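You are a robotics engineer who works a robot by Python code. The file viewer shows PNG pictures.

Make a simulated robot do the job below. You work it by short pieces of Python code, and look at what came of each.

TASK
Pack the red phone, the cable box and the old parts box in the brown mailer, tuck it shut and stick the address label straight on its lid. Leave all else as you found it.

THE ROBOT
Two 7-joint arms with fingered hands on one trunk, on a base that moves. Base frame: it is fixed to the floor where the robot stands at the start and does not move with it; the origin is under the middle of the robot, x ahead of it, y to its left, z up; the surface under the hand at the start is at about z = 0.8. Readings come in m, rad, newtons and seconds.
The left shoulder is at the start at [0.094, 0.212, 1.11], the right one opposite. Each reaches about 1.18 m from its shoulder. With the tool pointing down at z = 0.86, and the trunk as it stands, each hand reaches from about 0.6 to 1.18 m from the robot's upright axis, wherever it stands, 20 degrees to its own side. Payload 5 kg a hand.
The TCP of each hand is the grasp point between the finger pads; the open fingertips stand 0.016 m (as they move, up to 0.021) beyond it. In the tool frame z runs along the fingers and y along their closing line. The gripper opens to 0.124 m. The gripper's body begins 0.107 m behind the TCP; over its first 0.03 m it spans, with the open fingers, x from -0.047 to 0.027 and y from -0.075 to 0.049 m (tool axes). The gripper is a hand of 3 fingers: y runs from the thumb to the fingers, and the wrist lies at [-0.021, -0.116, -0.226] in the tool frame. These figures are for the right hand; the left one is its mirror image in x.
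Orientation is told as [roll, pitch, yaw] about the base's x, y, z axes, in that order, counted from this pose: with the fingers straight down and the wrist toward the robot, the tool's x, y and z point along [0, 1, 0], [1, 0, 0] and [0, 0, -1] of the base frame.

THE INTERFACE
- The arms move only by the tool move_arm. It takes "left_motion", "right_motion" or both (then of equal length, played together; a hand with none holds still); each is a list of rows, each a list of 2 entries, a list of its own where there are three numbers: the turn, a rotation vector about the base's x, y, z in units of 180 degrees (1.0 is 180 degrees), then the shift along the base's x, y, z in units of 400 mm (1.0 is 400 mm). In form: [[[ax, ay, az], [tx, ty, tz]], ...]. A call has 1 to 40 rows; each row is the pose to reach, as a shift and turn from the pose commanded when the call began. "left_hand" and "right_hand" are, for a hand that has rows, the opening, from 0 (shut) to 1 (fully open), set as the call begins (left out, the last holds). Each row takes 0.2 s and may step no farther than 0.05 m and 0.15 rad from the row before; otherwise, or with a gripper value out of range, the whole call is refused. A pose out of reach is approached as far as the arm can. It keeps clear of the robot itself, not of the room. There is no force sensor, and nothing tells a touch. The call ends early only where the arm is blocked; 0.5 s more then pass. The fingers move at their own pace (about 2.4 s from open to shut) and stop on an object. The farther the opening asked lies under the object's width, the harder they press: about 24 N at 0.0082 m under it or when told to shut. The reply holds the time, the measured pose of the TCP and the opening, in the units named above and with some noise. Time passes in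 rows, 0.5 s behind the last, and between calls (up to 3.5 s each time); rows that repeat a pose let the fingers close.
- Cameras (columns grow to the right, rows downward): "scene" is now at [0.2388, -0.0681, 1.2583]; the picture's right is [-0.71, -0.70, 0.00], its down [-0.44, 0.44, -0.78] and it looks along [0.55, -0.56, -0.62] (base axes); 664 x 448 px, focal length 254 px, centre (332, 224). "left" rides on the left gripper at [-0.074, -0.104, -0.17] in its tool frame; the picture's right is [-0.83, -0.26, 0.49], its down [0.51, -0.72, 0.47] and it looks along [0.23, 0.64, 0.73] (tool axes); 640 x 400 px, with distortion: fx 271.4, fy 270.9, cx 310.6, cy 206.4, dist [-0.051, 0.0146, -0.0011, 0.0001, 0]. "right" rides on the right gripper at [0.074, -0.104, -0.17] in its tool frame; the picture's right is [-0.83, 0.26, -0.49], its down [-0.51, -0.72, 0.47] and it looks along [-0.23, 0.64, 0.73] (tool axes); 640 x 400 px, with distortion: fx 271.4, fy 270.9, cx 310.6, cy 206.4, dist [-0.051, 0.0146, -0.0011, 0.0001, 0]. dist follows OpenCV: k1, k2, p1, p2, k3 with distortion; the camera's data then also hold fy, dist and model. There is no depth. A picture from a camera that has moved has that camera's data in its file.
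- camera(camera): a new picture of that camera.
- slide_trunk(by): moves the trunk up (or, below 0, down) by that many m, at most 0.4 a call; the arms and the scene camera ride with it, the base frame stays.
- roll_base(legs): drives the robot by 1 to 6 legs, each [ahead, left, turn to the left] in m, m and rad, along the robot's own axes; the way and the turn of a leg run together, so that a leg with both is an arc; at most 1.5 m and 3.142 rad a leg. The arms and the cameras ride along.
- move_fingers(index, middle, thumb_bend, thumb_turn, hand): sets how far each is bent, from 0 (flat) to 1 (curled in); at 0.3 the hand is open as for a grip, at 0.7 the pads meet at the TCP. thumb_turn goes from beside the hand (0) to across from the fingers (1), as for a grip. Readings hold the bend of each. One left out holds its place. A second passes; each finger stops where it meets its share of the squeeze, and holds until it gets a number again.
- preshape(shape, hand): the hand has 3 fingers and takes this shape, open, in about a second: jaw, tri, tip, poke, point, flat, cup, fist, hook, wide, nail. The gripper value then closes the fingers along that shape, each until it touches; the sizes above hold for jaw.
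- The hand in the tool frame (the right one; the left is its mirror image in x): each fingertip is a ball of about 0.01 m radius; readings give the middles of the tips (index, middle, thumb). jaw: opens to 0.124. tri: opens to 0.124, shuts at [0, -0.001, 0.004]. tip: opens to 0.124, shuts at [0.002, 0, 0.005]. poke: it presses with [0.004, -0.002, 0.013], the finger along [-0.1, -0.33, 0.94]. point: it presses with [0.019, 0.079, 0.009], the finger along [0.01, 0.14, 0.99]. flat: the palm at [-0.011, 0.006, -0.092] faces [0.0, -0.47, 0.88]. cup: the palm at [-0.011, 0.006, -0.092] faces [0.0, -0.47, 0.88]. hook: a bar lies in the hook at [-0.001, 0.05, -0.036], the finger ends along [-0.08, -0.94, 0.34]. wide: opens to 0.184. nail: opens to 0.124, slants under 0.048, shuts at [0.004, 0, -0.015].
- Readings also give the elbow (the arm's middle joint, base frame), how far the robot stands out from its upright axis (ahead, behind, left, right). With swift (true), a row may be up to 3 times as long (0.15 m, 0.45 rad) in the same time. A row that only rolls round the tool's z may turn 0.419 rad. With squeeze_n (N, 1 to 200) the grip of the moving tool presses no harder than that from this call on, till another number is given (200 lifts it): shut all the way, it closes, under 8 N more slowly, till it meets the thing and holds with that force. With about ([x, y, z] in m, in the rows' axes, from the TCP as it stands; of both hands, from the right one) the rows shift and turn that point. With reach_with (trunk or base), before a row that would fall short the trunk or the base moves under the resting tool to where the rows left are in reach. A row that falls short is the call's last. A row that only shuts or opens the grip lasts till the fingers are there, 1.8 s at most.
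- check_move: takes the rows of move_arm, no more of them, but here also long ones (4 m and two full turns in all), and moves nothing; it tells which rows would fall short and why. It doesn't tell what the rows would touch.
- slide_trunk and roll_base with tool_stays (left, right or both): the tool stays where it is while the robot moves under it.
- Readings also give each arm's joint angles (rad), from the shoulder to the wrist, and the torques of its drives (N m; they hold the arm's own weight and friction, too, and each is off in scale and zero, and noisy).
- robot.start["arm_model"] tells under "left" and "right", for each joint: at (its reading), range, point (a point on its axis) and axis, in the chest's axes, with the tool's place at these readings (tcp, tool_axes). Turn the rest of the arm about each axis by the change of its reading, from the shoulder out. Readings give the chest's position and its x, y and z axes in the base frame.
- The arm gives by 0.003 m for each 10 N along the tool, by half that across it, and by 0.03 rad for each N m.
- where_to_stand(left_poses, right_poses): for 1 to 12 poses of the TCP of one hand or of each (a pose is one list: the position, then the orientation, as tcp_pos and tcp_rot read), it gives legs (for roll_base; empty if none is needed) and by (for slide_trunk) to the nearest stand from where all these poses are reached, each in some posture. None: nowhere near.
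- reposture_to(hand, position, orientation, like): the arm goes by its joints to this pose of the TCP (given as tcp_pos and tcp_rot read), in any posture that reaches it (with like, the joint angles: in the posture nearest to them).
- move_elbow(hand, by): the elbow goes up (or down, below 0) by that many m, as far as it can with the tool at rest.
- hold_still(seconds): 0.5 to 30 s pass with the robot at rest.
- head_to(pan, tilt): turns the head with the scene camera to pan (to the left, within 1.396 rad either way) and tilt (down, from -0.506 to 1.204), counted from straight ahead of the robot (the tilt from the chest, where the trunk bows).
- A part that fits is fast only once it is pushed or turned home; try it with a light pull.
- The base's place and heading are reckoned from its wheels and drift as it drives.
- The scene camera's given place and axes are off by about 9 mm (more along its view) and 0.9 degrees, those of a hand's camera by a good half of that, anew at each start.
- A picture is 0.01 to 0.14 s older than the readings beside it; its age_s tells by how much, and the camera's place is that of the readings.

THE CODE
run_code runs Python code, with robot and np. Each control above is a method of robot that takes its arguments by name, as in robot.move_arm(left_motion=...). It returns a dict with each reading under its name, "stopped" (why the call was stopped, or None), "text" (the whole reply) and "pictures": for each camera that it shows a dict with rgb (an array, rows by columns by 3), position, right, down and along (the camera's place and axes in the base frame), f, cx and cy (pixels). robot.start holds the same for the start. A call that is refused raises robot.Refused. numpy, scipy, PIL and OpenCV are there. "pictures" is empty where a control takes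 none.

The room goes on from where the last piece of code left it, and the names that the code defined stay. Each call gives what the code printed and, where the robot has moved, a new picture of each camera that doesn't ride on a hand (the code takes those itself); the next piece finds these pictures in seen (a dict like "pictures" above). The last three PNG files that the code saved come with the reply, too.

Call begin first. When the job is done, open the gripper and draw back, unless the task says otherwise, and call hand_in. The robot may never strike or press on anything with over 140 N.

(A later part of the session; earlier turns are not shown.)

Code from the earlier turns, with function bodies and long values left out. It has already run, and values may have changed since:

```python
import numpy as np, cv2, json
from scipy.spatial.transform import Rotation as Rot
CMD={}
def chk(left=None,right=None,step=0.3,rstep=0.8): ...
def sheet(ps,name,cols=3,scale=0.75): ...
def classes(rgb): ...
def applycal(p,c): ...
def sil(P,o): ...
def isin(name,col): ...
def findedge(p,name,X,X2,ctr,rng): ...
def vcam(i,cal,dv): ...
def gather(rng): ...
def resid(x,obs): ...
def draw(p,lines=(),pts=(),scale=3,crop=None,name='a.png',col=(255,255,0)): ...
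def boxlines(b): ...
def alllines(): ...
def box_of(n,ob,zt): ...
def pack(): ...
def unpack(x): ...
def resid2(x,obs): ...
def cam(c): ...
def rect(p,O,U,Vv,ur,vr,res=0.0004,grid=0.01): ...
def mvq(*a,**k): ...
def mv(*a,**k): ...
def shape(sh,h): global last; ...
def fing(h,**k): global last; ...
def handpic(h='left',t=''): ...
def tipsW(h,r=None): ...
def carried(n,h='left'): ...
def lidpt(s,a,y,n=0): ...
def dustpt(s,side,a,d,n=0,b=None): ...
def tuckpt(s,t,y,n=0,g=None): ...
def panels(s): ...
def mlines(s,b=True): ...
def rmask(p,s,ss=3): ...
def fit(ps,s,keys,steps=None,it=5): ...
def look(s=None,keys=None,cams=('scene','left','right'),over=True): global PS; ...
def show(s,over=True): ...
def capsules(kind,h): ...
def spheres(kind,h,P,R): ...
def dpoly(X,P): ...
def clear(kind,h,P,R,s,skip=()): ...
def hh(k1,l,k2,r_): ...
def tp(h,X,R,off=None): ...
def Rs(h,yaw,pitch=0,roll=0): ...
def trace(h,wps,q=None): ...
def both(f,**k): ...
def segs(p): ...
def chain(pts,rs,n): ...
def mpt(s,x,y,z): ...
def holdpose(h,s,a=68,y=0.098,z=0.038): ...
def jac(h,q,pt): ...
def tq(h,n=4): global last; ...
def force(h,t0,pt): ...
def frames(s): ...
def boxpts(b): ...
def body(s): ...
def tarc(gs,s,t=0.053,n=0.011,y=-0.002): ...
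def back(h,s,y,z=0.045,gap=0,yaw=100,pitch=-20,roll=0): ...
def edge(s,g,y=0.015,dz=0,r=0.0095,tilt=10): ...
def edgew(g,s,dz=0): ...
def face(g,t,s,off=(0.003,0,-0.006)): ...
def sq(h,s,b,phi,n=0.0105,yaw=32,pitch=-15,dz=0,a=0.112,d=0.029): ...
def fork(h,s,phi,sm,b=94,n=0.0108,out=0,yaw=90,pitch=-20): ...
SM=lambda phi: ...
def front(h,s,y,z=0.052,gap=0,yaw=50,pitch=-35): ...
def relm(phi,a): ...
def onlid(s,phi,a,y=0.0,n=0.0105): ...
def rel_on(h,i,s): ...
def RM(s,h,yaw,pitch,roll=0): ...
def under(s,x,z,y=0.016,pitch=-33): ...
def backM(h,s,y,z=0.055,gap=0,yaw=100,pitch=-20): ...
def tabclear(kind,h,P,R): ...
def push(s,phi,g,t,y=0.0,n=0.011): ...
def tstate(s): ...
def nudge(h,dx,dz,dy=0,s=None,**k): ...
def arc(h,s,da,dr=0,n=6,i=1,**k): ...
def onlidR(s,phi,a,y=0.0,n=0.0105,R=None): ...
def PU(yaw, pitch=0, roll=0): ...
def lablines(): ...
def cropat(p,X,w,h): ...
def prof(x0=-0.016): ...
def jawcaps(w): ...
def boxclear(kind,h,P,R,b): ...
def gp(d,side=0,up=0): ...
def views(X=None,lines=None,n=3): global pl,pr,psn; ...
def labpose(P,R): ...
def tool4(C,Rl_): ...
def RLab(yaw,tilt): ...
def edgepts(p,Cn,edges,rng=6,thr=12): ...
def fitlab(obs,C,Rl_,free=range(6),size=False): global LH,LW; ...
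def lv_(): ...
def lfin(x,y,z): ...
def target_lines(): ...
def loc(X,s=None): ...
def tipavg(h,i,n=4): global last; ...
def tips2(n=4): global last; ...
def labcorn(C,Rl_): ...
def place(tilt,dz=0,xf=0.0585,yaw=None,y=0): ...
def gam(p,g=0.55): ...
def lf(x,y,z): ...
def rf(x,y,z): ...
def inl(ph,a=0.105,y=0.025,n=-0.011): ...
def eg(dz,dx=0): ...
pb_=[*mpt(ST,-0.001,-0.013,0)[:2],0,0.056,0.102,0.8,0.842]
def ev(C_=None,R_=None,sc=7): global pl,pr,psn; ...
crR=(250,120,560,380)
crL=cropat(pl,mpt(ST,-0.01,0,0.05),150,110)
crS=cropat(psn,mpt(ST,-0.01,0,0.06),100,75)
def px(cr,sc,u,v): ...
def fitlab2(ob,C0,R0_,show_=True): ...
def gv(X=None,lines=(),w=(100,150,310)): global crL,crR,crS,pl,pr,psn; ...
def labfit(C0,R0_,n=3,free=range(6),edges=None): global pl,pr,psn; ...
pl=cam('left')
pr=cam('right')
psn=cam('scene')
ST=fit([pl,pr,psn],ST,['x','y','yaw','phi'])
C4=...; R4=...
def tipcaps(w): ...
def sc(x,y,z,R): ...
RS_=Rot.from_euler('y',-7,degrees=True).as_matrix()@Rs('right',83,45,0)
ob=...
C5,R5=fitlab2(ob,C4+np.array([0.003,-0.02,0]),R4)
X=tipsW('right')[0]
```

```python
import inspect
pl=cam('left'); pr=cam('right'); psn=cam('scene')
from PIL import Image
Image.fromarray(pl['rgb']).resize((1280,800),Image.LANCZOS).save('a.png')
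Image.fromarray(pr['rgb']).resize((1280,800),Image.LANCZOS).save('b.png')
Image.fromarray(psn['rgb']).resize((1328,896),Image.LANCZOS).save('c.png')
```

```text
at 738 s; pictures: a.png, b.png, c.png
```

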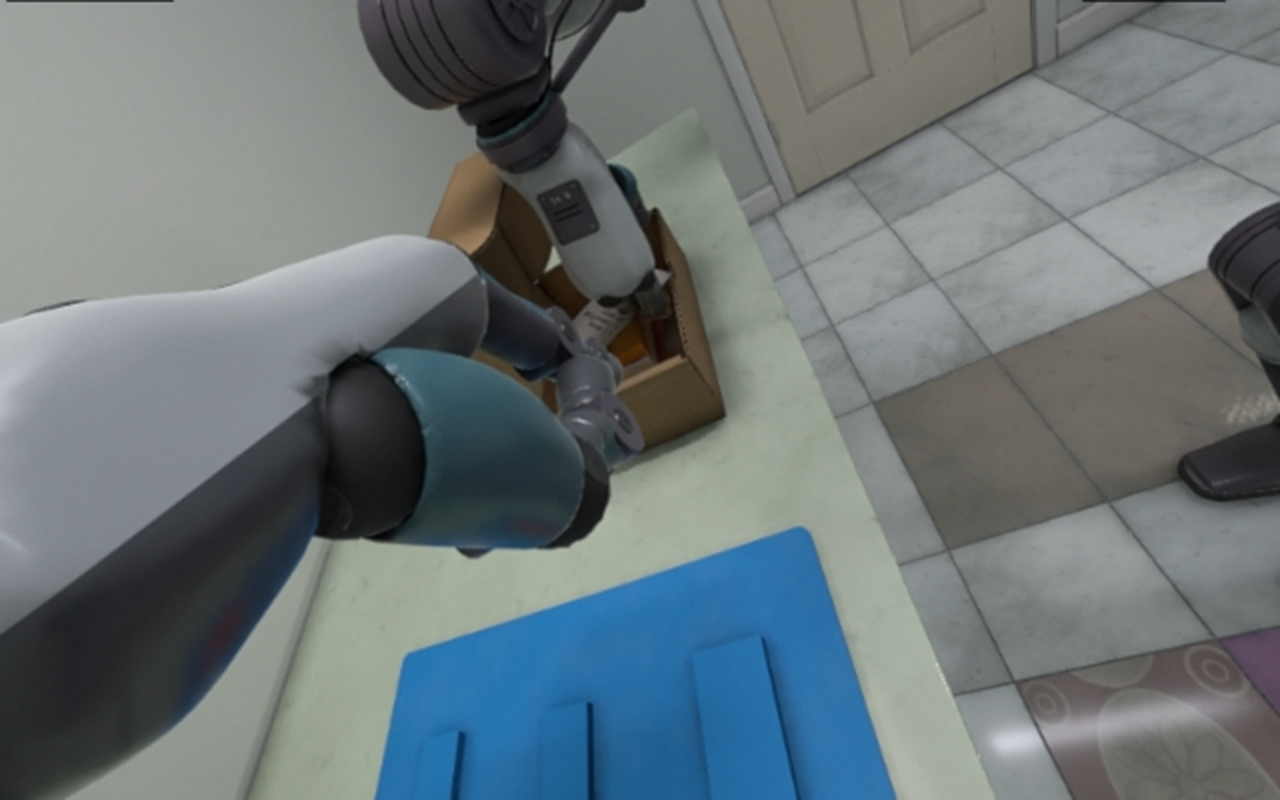

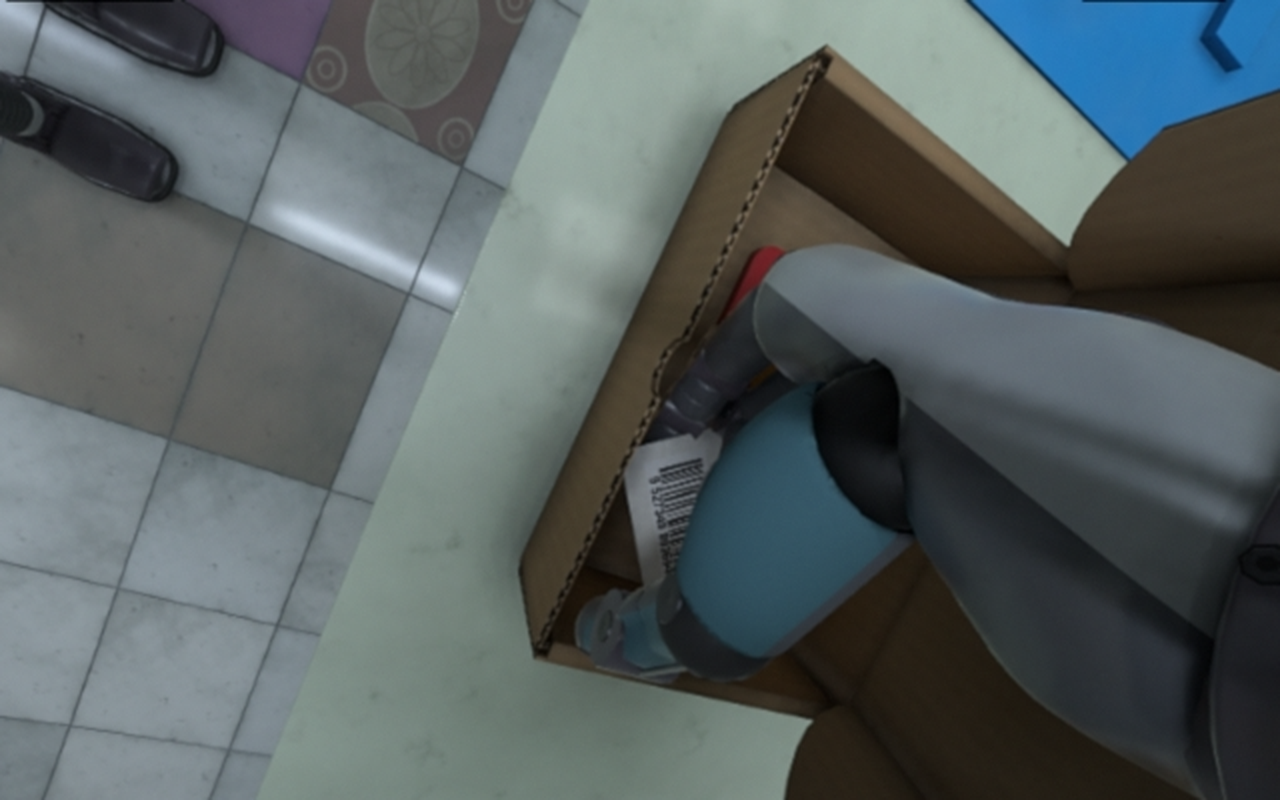

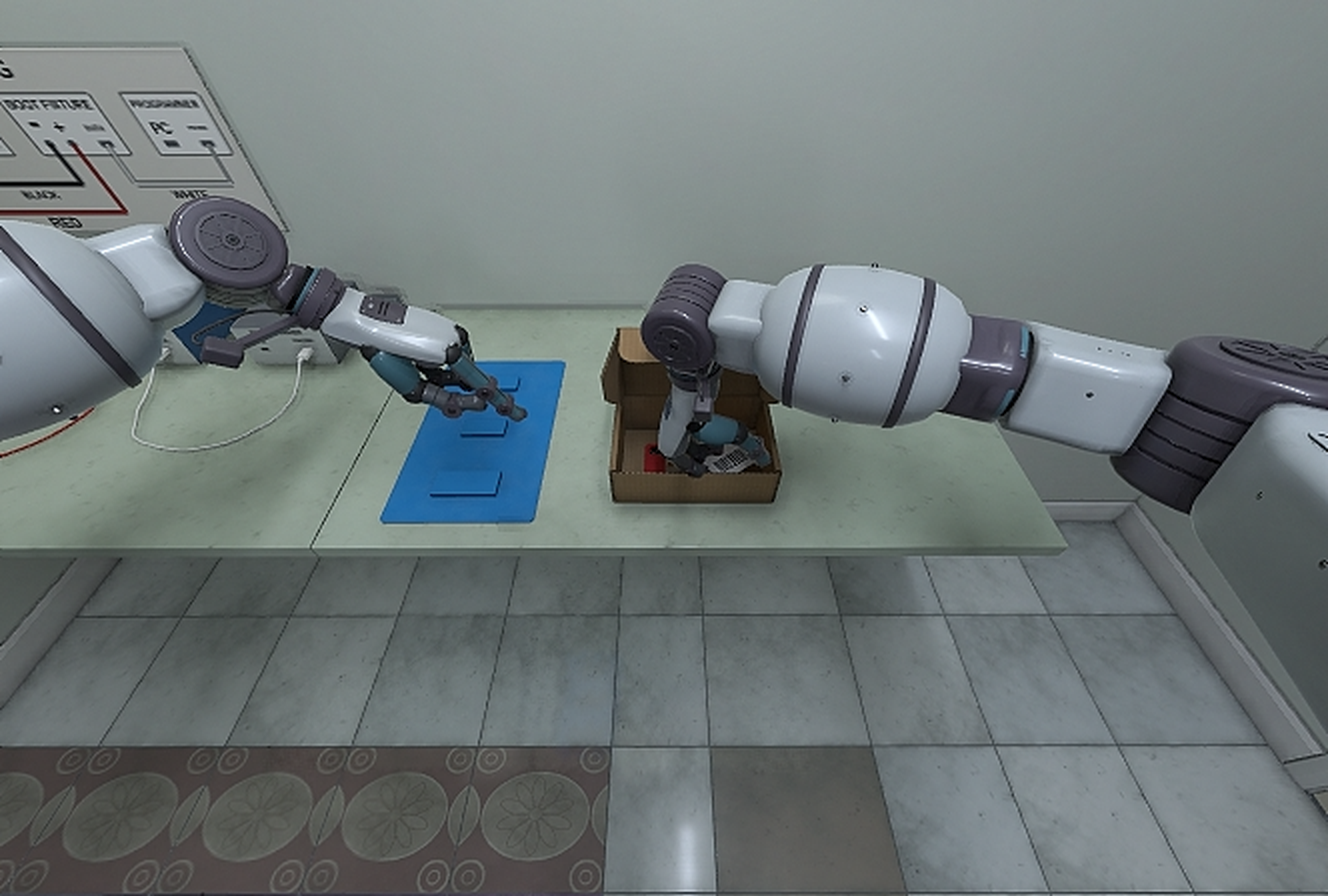

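```python
C_,ex,ey,ez,*_=frames(ST)
ims=[]
for p in (pr,pl,psn):
    ims.append(rect(gam(p,0.7),C_+0.042*ez,-ey,ex,(-0.06,0.13),(-0.09,0.08),res=0.0004))
Image.fromarray(np.hstack(ims)).save('a.png')
X=mpt(ST,-0.04,-0.04,0.04)
crR=cropat(pr,X,160,140); draw(gam(pr,0.6),[],tipsW('right'),scale=7,crop=crR,name='b.png')
crS=cropat(psn,X,100,80); draw(gam(psn,0.6),[],tipsW('right'),scale=10,crop=crS,name='c.png')
print([loc(t) for t in tipsW('right')])
```

```text
[array([-0.0458, -0.0327,  0.0268]), array([-0.0412, -0.0222,  0.1046]), array([-0.0606, -0.0902,  0.0854])]
at 738 s; pictures: a.png, b.png, c.png
```

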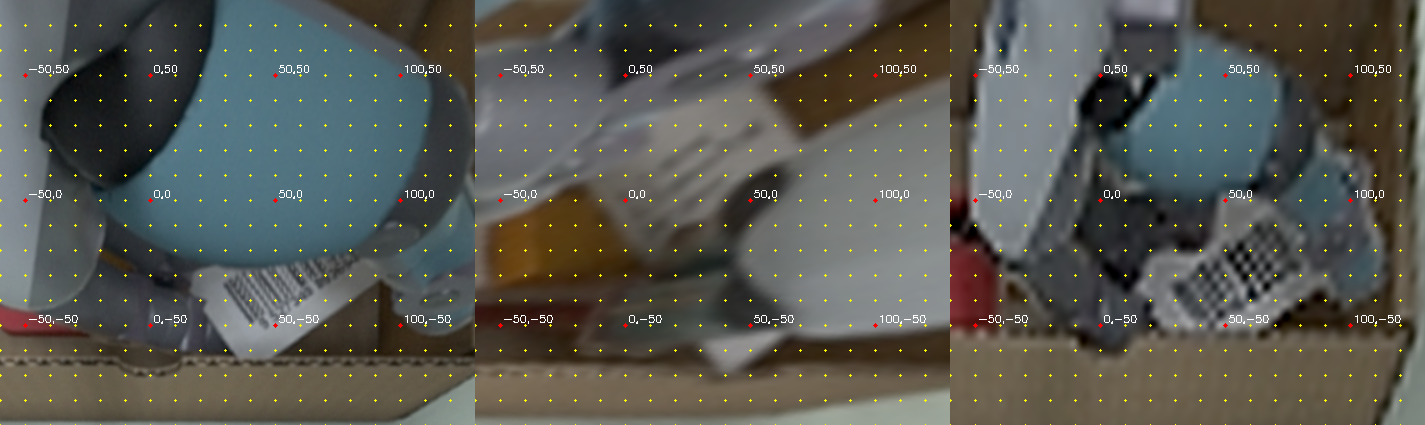

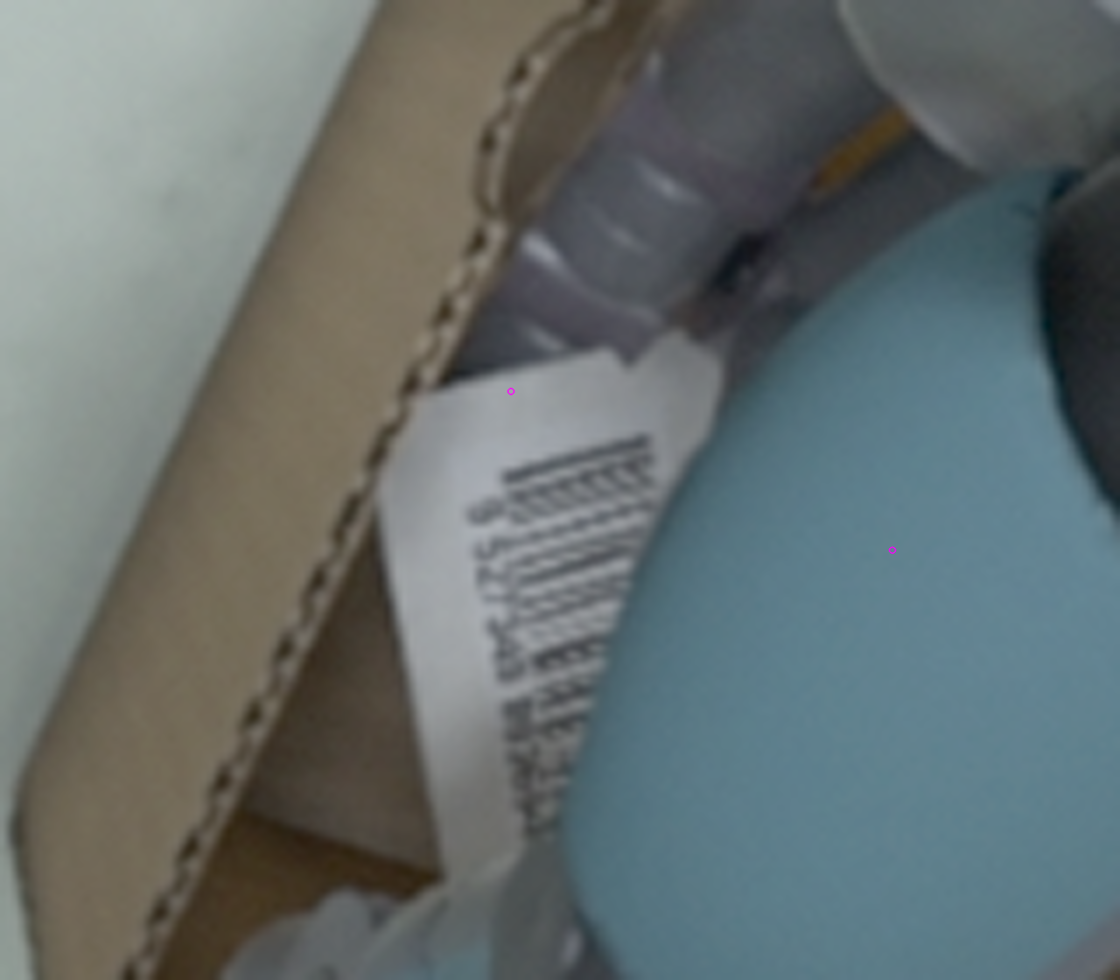

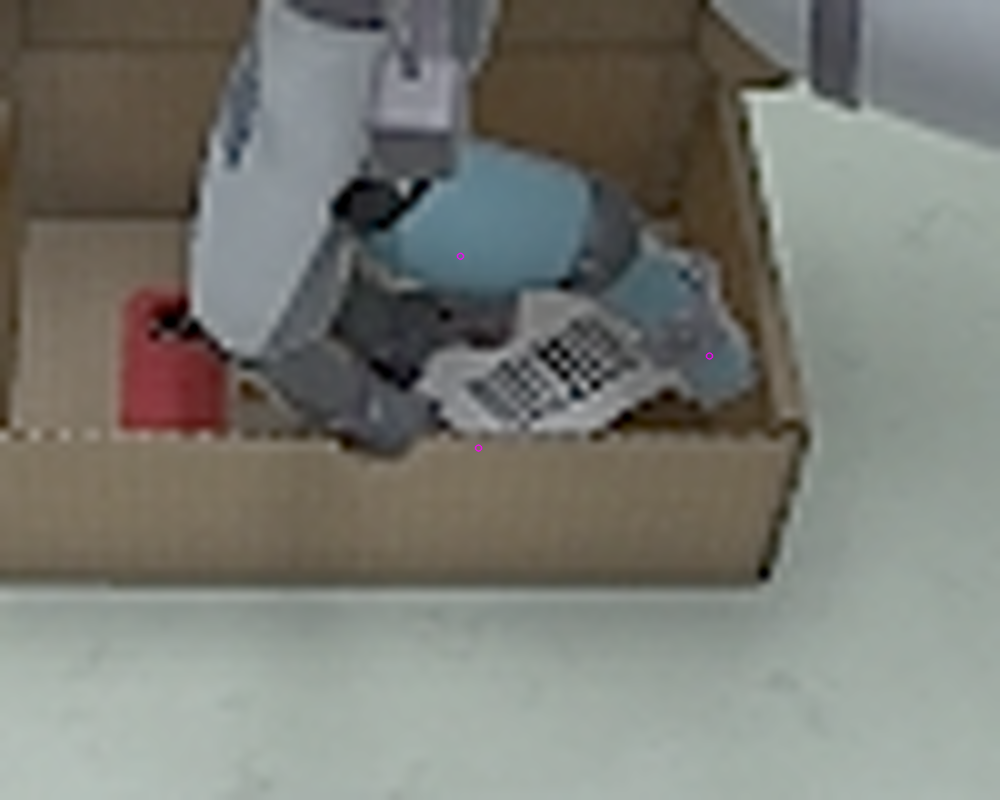

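```python
Rg=Rot.from_euler('z',35.5,degrees=True).as_matrix(); Cg=mpt(ST,0.0015,-0.040,0.0415)
Cl,Rl=labfit(Cg,Rg,n=2,free=[0,1,5],edges=dict(right=[(3,(0.1,0.8)),(2,(0.72,0.92))],left=[(0,(0.6,0.95)),(1,(0.05,0.4))],scene=[(3,(0.3,0.7))]))
gv(mpt(ST,-0.03,-0.04,0.04),[labcorn(Cl,Rl)])
for P in [(-0.046,-0.033,0.027),(-0.046,-0.036,0.04),(-0.042,-0.04,0.052),(-0.03,-0.045,0.054)]:
    print(P,clear('tip','right',*sc(*P,RS_),ST))
```

```text
d mm [0.9 2.2 0. ] deg [ 0.    0.   -0.92] rms 0.65 45
d mm [-0.1 -0.2  0. ] deg [ 0.    0.   -0.32] rms 0.7 46
[ 0.001  -0.0379  0.0415] [34.3  0.   0. ] [[-0.0259, -0.102, 0.0415], [0.0705, -0.0375, 0.0415], [0.0279, 0.0261, 0.0415], [-0.0685, -0.0384, 0.0415]]
[[-0.0005, 0.0414, 0.0058], [-0.0135, -0.0041, -0.0569], [-0.0007, -0.042, 0.0044]] [[-0.0458, -0.0327, 0.0268], [-0.0606, -0.0902, 0.0854]]
(-0.046, -0.033, 0.027) {'T': (9, 'wrist'), 'wR': (20, 'th2'), 'wF': (3, 'idx0'), 'table': (18, 'idx1')}
(-0.046, -0.036, 0.04) {'T': (11, 'palm'), 'wR': (25, 'th2'), 'wF': (6, 'idx0')}
(-0.042, -0.04, 0.052) {'T': (5, 'palm'), 'wF': (14, 'idx0')}
(-0.03, -0.045, 0.054) {'T': (-7, 'palm')}
at 738 s; pictures: a.png, b.png, c.png
```

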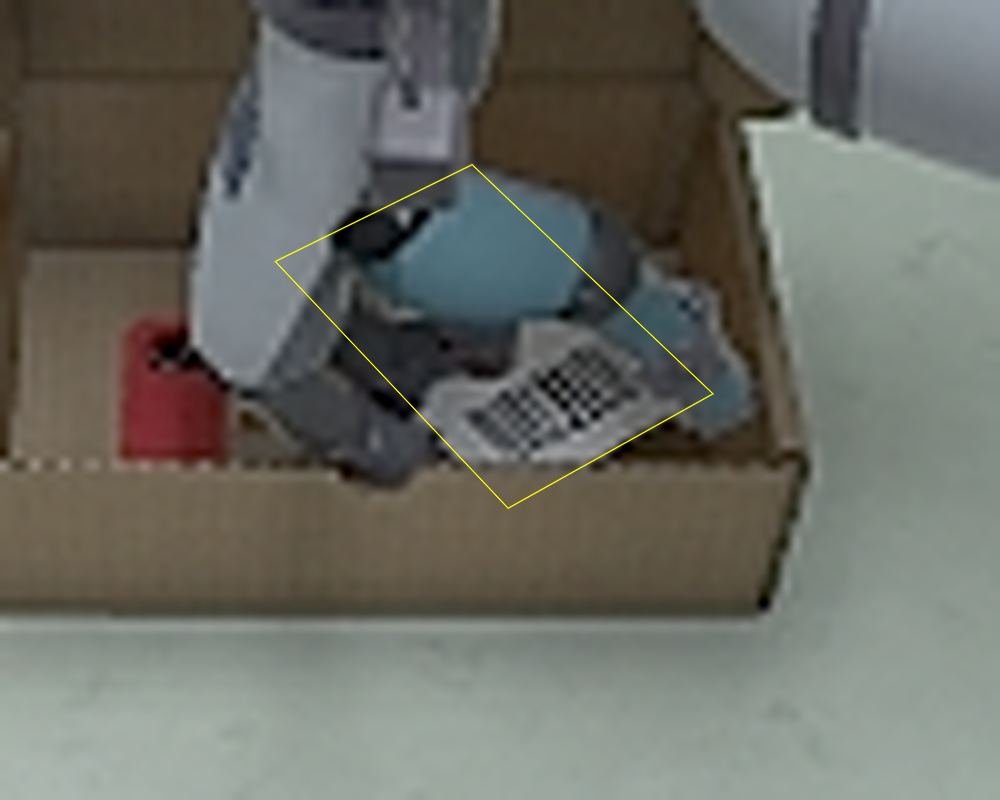

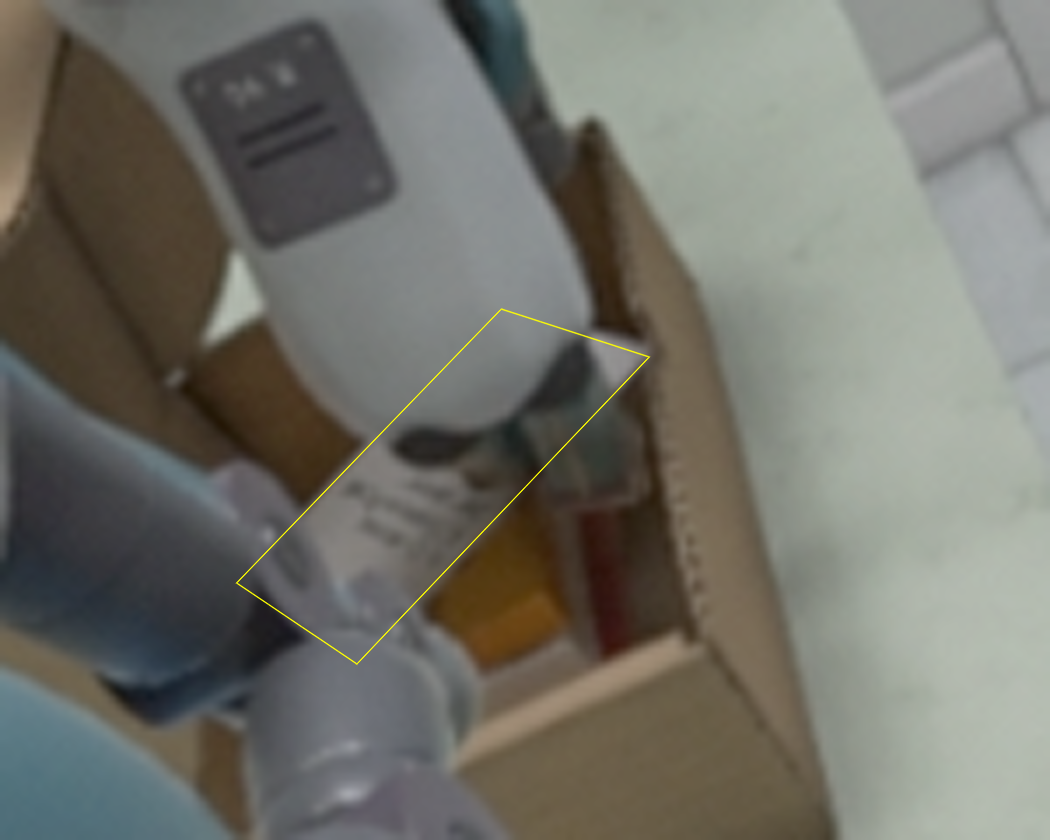

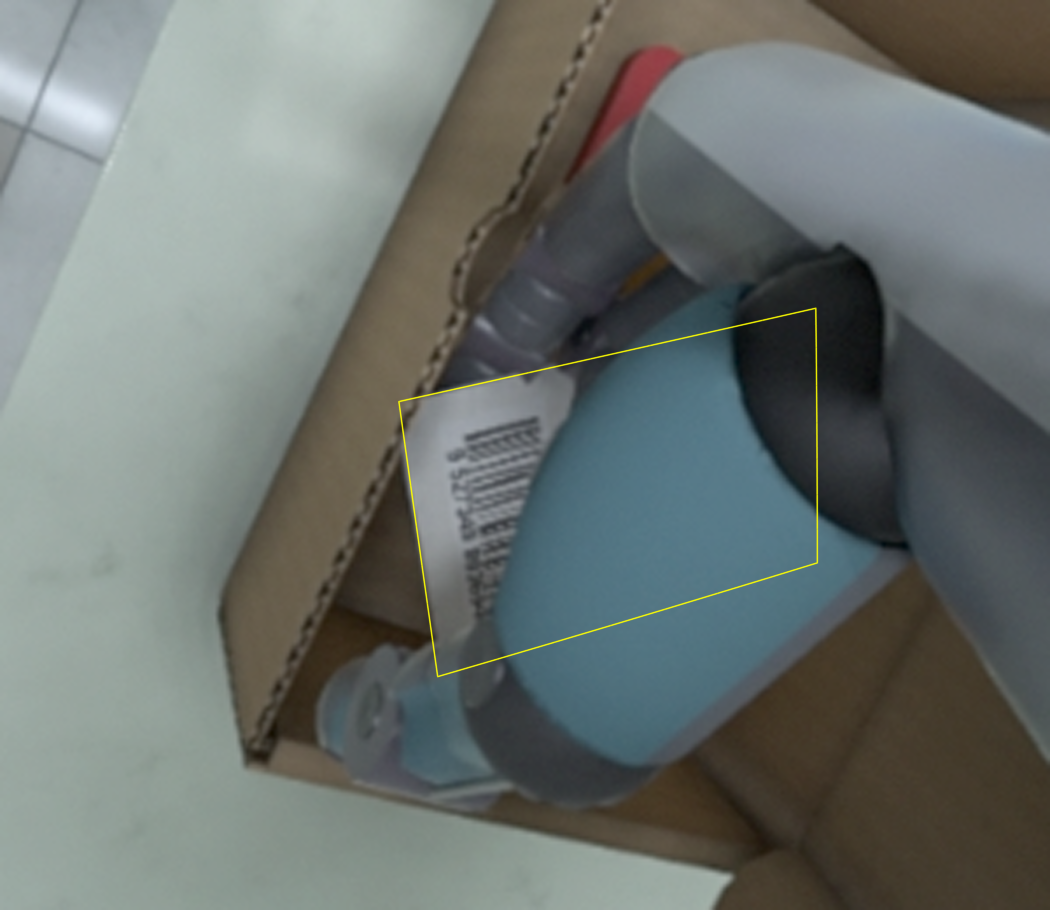

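```python
P0_,R0r=CMD['right']
r=mv(right=(P0_+np.array([0.002,0,0]),R0r),rh=0.34,squeeze_n=5,hold=3)
gv(mpt(ST,-0.03,-0.04,0.04),[labcorn(Cl,Rl)])
```

```text
right pos [ 0.6714 -0.1033  0.8595] rpy [-10.1  43.7  76.1] w 0.0409 err [-0.0003 -0.0002 -0.0002] rerr [-0.  -0.3  0.1] j [1.686, 0.532, -1.511, 1.721, 1.136, -1.602, -0.246] elb [ 0.4769 -0.4262  1.1398]
t 739.7 stopped None
[[0.0005, 0.0305, 0.0044], [-0.0135, -0.0041, -0.0569], [0.0004, -0.0328, 0.0039]] [[-0.0481, -0.0398, 0.0352], [-0.0594, -0.0838, 0.0793]]
at 740 s; pictures: scene, a.png, b.png, c.png
```

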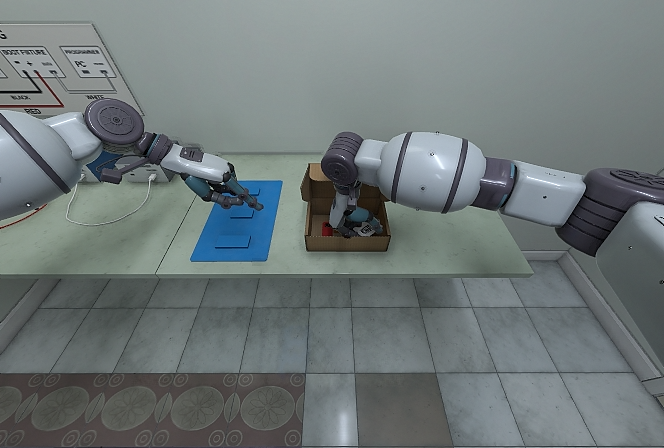

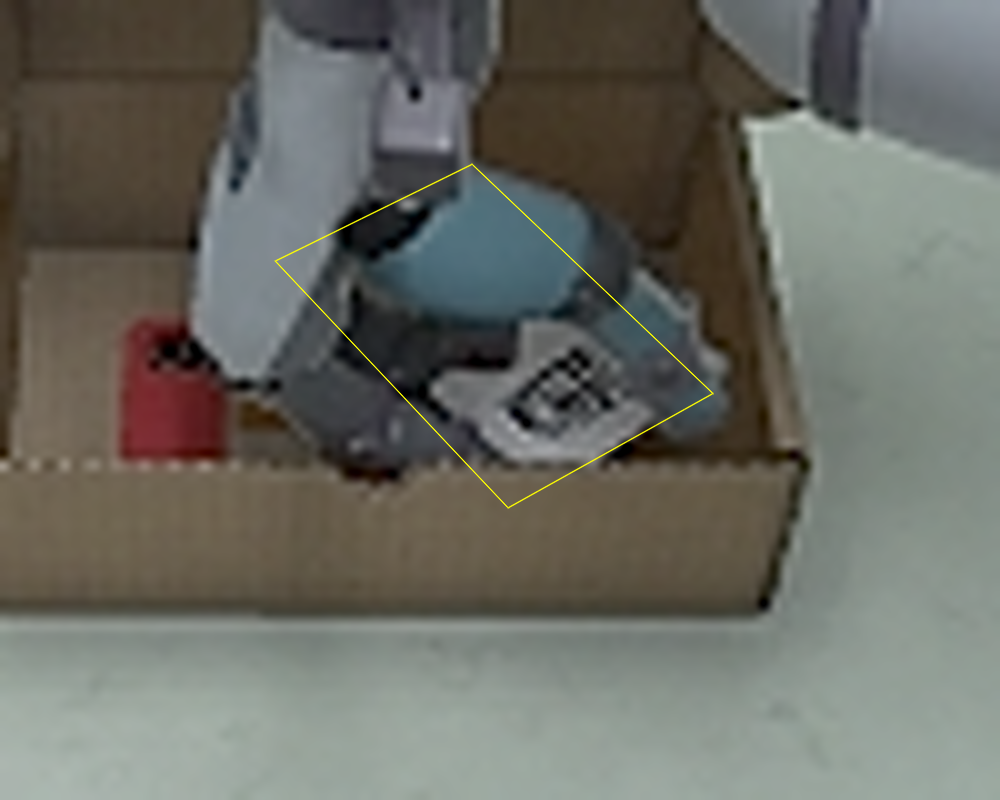

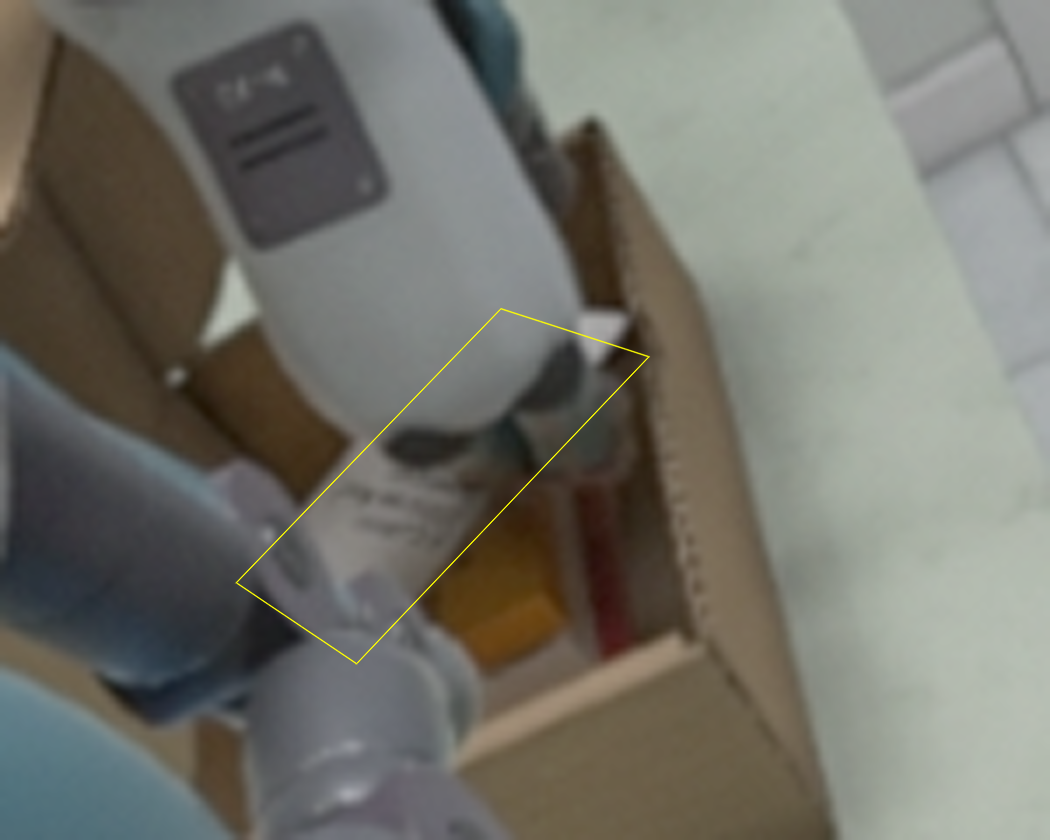

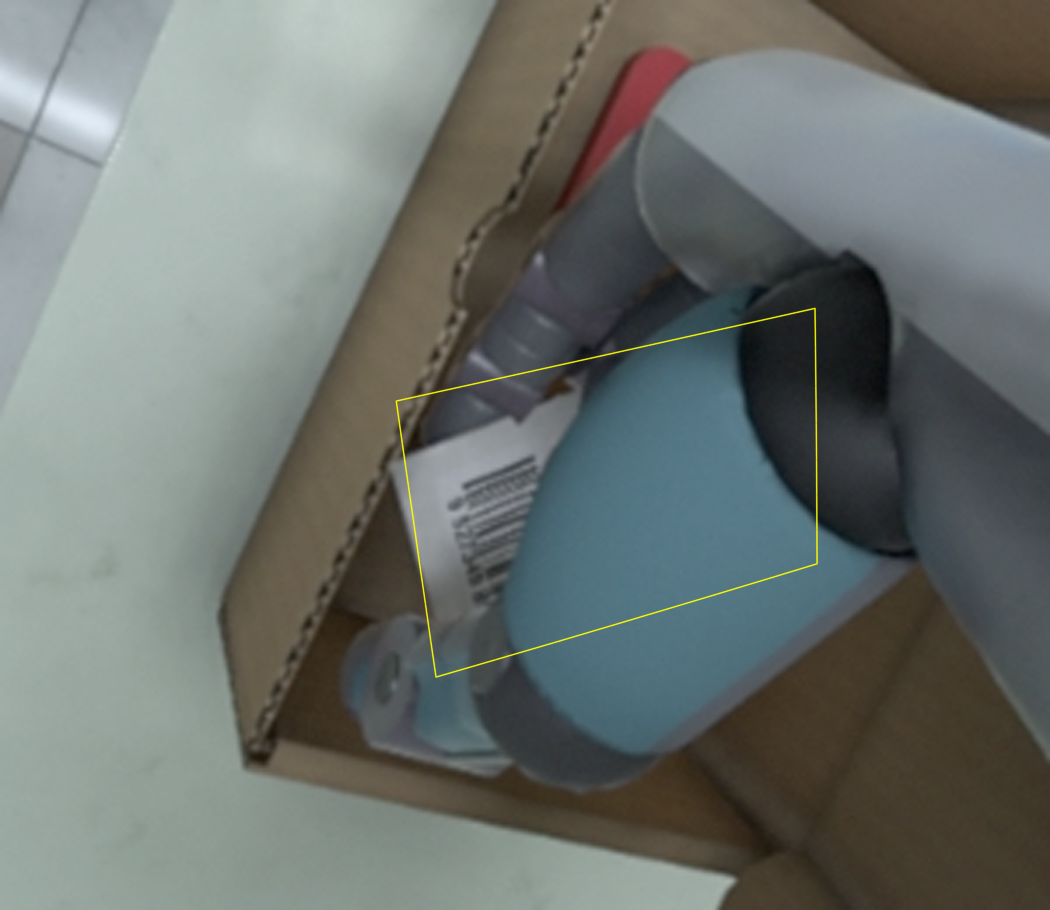

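```python
ob=[(pr,(3,),px(crR,3.5,389,464))]+[(pr,2,px(crR,3.5,*u)) for u in[(440,443),(510,417),(565,392)]]+[(pr,3,px(crR,3.5,*u)) for u in [(412,540),(435,612)]]
ob+=[(pl,(3,),px(crL,7,628,314))]+[(pl,2,px(crL,7,*u)) for u in[(595,357),(480,503),(420,580)]]+[(pl,3,px(crL,7,585,309))]+[(pl,0,px(crL,7,*u)) for u in [(345,455),(312,510)]]
ob+=[(psn,2,px(crS,10,*u)) for u in[(430,395),(485,445)]]+[(psn,3,px(crS,10,*u)) for u in[(600,457),(650,420)]]
Cl,Rl=fitlab2(ob,Cl,Rl)
print('tip in label',(tipsW('right')[0]-Cl)@Rl)
gv(mpt(ST,-0.03,-0.04,0.04),[labcorn(Cl,Rl)])
```

```text
res [-0.2 -0.   0.  -0.6  0.1 -0.  -0.2 -0.5 -0.   0.4 -0.1 -0.2  0.5  0.5 -0.6  0.3  1.   0.3  0.2]
[ 0.0019 -0.0404  0.0452] [43.   1.6  3.5]
corners [[-0.0151, -0.1078, 0.0445], [0.0704, -0.0294, 0.0413], [0.0189, 0.027, 0.0459], [-0.0666, -0.0514, 0.0491]]
tip in label [-0.0361  0.0335 -0.013 ]
[[0.0005, 0.0305, 0.0044], [-0.0135, -0.0041, -0.0569], [0.0004, -0.0328, 0.0039]] [[-0.0481, -0.0398, 0.0352], [-0.0594, -0.0838, 0.0793]]
at 740 s; pictures: a.png, b.png, c.png
```

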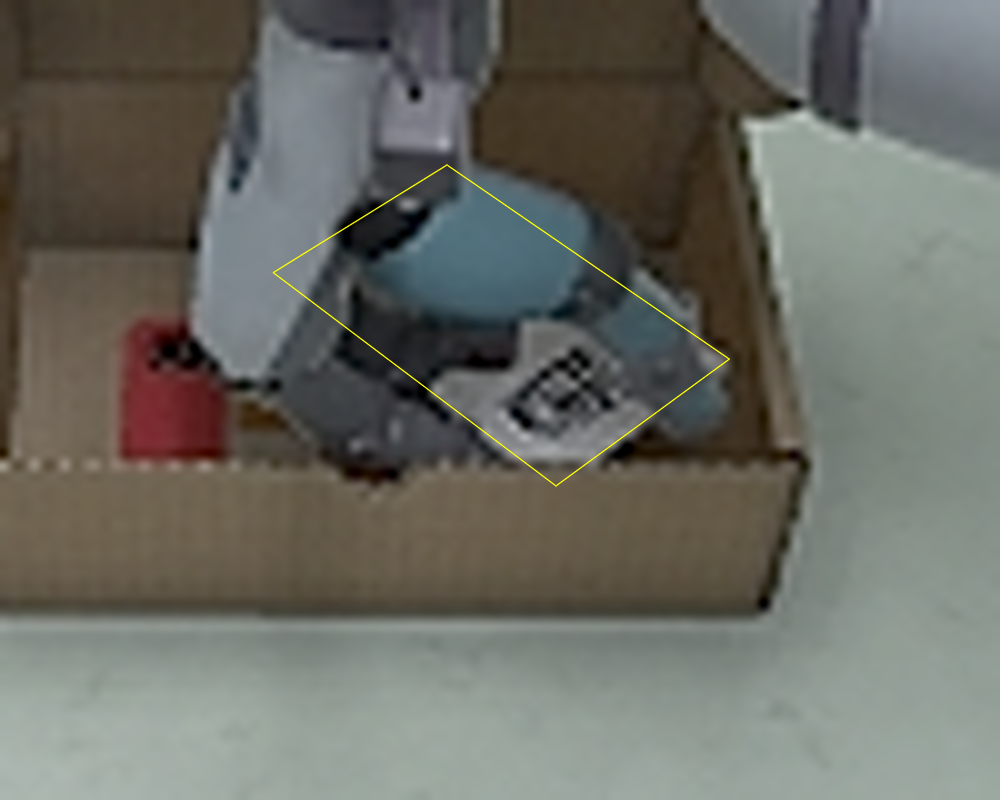

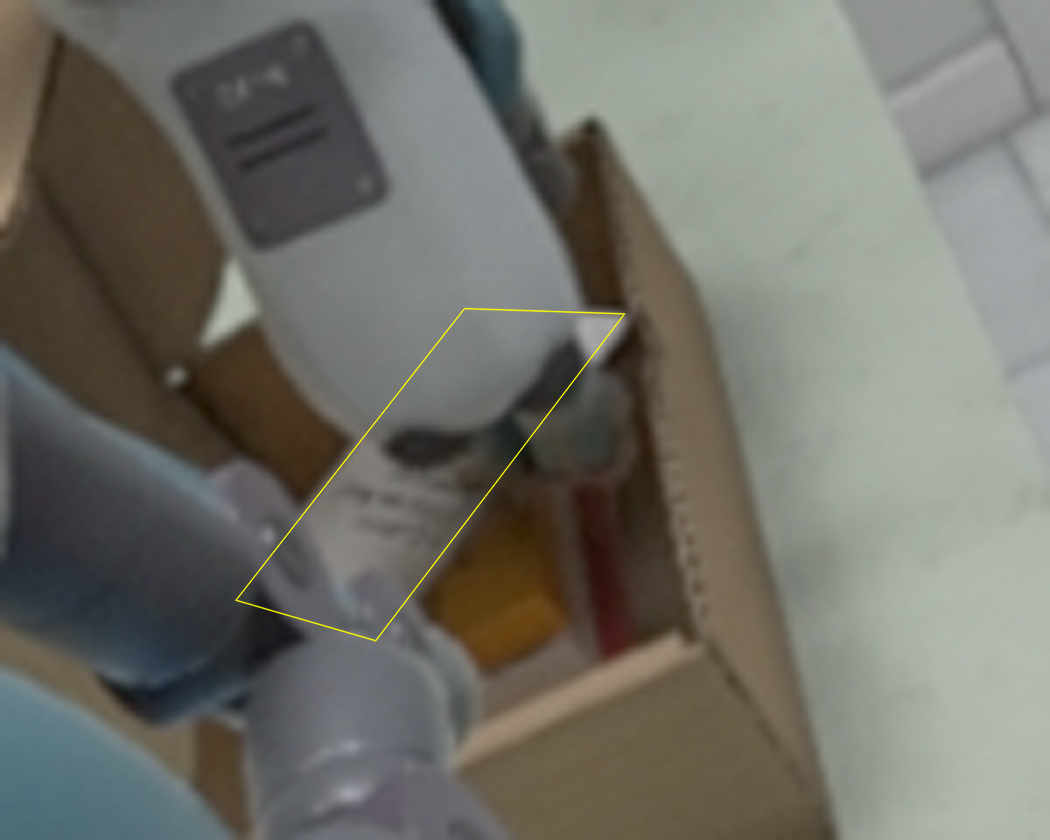

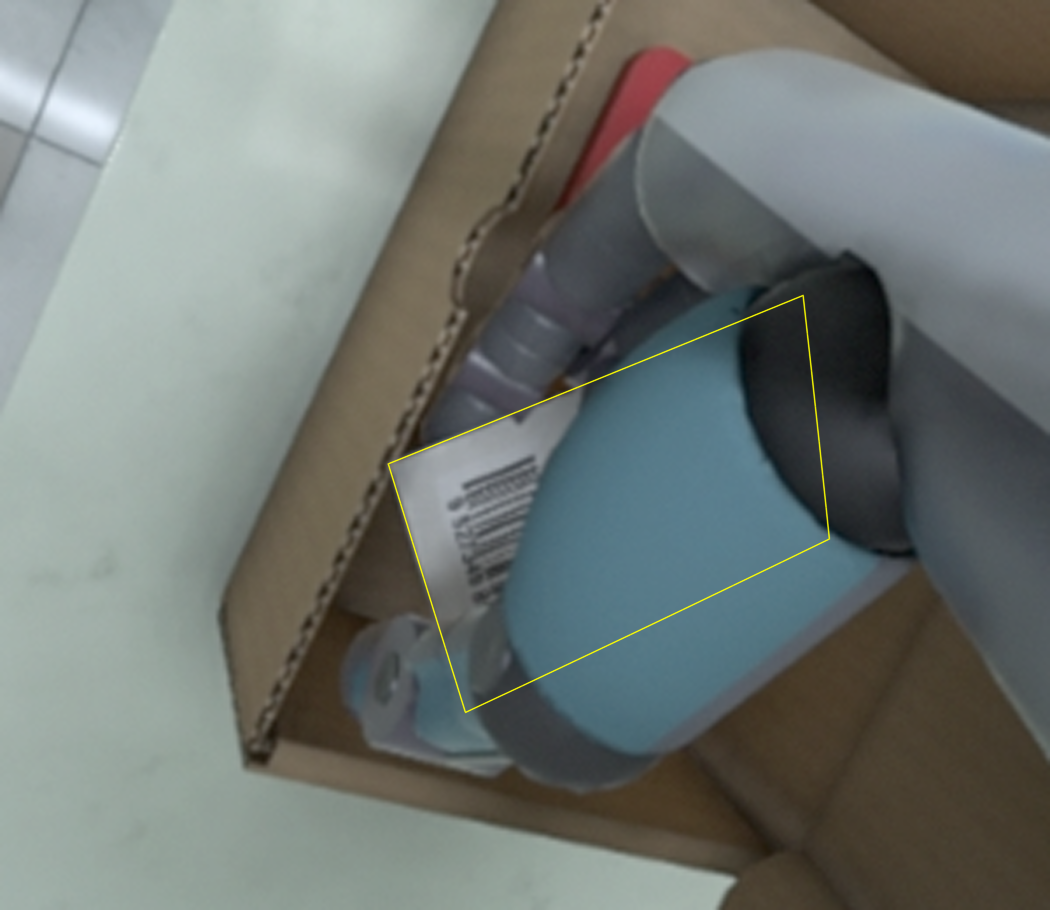

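```python
IT=np.array([0.0005,0.0305,0.0044])
def Ry(a): return Rot.from_euler('y',a,degrees=True).as_matrix()
for P,R in [((-0.048,-0.040,0.035),RS_),((-0.044,-0.038,0.053),RS_),((-0.044,-0.038,0.053),Ry(-7)@Rs('right',75,45)),((-0.035,-0.041,0.054),Ry(-7)@Rs('right',70,45)),((-0.028,-0.043,0.054),Ry(-7)@Rs('right',65,45)),((-0.028,-0.043,0.054),Ry(-5)@Rs('right',60,45)),((-0.022,-0.045,0.054),Ry(-5)@Rs('right',55,45))]:
    Pp,_=sc(*P,R)
    print(P,clear('tip','right',Pp,R,ST),boxclear('tip','right',Pp,R,pb_),'thumb',loc(Pp+R@np.array([0,-0.033,0.004])))
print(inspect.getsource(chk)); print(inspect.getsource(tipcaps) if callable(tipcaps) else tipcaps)
```

```text
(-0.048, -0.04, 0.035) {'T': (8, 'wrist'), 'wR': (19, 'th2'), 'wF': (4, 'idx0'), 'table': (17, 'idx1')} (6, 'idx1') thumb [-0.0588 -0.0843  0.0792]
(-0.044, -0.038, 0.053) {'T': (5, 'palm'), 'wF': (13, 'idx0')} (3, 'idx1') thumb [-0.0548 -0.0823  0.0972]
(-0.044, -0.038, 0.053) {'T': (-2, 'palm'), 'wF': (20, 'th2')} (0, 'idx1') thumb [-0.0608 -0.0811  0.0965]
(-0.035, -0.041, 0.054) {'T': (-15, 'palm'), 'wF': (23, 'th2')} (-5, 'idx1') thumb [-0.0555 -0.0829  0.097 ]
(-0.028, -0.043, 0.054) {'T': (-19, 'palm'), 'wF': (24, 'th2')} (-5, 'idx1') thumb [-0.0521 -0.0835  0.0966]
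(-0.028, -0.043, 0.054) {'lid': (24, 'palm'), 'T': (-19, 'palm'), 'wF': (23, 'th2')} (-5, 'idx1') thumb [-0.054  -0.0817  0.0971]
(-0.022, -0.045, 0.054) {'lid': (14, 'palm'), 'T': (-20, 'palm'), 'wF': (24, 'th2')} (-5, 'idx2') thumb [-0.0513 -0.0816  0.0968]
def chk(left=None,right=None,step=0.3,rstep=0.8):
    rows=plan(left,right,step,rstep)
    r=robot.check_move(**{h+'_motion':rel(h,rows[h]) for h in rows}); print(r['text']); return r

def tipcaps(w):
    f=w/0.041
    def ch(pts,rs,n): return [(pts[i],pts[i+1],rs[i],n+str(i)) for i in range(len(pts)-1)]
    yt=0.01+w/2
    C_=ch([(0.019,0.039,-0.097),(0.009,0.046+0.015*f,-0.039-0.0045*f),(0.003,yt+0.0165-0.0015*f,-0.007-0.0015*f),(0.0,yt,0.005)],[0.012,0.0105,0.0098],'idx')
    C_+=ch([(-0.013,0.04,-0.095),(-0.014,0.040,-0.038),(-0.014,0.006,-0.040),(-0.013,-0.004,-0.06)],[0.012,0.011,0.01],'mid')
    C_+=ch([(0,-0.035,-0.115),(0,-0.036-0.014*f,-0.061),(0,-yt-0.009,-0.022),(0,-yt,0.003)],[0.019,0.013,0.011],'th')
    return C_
at 740 s; pictures: none, as the robot has not moved
```

```python
print([np.round(j['range'],2).tolist() for j in robot.start['arm_model']['right']['joints']] if 'joints' in robot.start['arm_model']['right'] else robot.start['arm_model']['right'])
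for yaw,pitch,t in [(83,45,-14),(83,45,-18),(90,45,-10),(95,45,-7),(100,45,-7),(100,35,-7),(110,35,-7)]:
    R=Ry(t)@Rs('right',yaw,pitch); P=(-0.027,-0.043,0.054); Pp,_=sc(*P,R)
    print(yaw,pitch,t,clear('tip','right',Pp,R,ST),'thumb',loc(Pp+R@np.array([0,-0.033,0.004])))
    chk(right=(Pp,R))
```

```text
{'at': [0.78138, 2.56005, -0.80966, 1.8867, -0.01204, 0.52168, 2.1958], 'range': [[-1.15192, 2.96706], [-0.40143, 2.56563], [-2.56563, 2.56563], [0.03491, 2.51327], [-2.86234, 2.86234], [-2.00713, 2.00713], [-3.00197, 3.00197]], 'point': [[0.02, -0.128, 0.0], [0.02, -0.2117, 0.0], [-0.0645, -0.2906, 0.0851], [-0.2339, -0.4963, 0.2911], [-0.1161, -0.5789, 0.3149], [0.1585, -0.7004, 0.3176], [0.2108, -0.7004, 0.3005]], 'axis': [[0.0, -1.0, 0.0], [-0.71, 0.0, -0.7042], [-0.5884, -0.5494, 0.5932], [0.2472, 0.5763, 0.7789], [0.9146, -0.4044, 0.0089], [0.251, 0.5848, 0.7714], [0.9509, -0.0002, -0.3094]], 'slides': [False, False, False, False, False, False, False], 'tcp': [0.3827, -0.679, 0.1992], 'tool_axes': [[0.0003, 1.0, 0.0003], [0.8194, -0.0004, 0.5733], [0.5733, 0.0001, -0.8194]]}
83 45 -14 {'T': (8, 'palm')} thumb [-0.0431 -0.0872  0.0966]
every row is in reach
right fingertips at the last pose, as now bent (base frame): [[0.422, -0.84, 0.853], [0.426, -0.823, 0.923], [0.396, -0.879, 0.897]]
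83 45 -18 {'T': (18, 'palm'), 'wF': (23, 'idx0')} thumb [-0.046  -0.0872  0.0954]
every row is in reach
right fingertips at the last pose, as now bent (base frame): [[0.422, -0.84, 0.853], [0.421, -0.822, 0.923], [0.393, -0.878, 0.895]]
90 45 -10 {'T': (4, 'palm'), 'wF': (19, 'idx0')} thumb [-0.0347 -0.0876  0.0986]
every row is in reach
right fingertips at the last pose, as now bent (base frame): [[0.422, -0.84, 0.853], [0.429, -0.822, 0.923], [0.404, -0.881, 0.898]]
95 45 -7 {'T': (0, 'palm'), 'wF': (15, 'idx0')} thumb [-0.0285 -0.0874  0.0994]
every row is in reach
right fingertips at the last pose, as now bent (base frame): [[0.422, -0.84, 0.853], [0.431, -0.821, 0.923], [0.41, -0.883, 0.899]]
100 45 -7 {'T': (6, 'palm'), 'wF': (10, 'idx0')} thumb [-0.0247 -0.0869  0.0999]
every row is in reach
right fingertips at the last pose, as now bent (base frame): [[0.422, -0.84, 0.853], [0.43, -0.82, 0.922], [0.414, -0.883, 0.9]]
100 35 -7 {'T': (1, 'palm'), 'wR': (18, 'th2'), 'wF': (13, 'idx0')} thumb [-0.0225 -0.094   0.0916]
every row is in reach
right fingertips at the last pose, as now bent (base frame): [[0.422, -0.84, 0.853], [0.428, -0.832, 0.925], [0.415, -0.89, 0.892]]
110 35 -7 {'R': (25, 'th1'), 'T': (7, 'palm'), 'wR': (21, 'th2'), 'wF': (3, 'idx0')} thumb [-0.0138 -0.0916  0.0927]
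every row is in reach
right fingertips at the last pose, as now bent (base frame): [[0.422, -0.84, 0.853], [0.427, -0.83, 0.925], [0.424, -0.89, 0.893]]
at 740 s; pictures: scene
```

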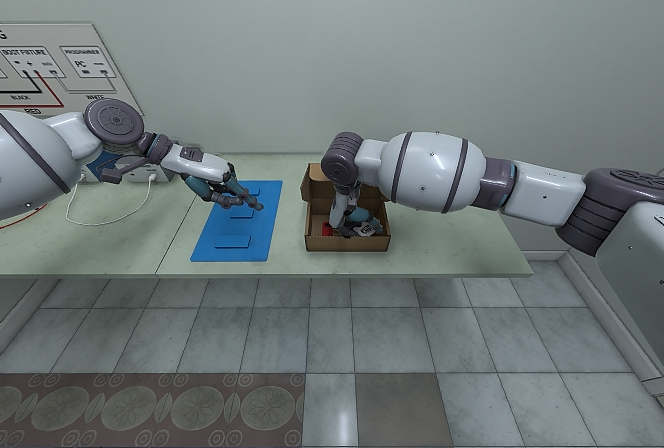

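```python
R1=Ry(-8)@Rs('right',86,45)
print(clear('tip','right',*sc(-0.044,-0.039,0.053,R1),ST))
r=mv(right=[sc(-0.046,-0.040,0.044,RS_),sc(-0.044,-0.039,0.053,R1)],step=0.003,rstep=0.02)
gv(mpt(ST,-0.03,-0.04,0.05),[labcorn(Cl,Rl)])
```

```text
{'T': (11, 'palm'), 'wF': (9, 'idx0')}
right pos [ 0.676  -0.1016  0.8757] rpy [-10.9  44.1  78.1] w 0.0401 err [-0.0001  0.001  -0.0016] rerr [-0.1  0.1 -0.2] j [1.707, 0.532, -1.504, 1.735, 1.141, -1.618, -0.283] elb [ 0.4797 -0.4247  1.1475]
t 741.3 stopped None
[[0.0005, 0.0305, 0.0044], [-0.0135, -0.0041, -0.0569], [-0.0004, -0.0328, 0.0044]] [[-0.0441, -0.0381, 0.0513], [-0.053, -0.0826, 0.0955]]
at 741 s; pictures: scene, a.png, b.png, c.png
```

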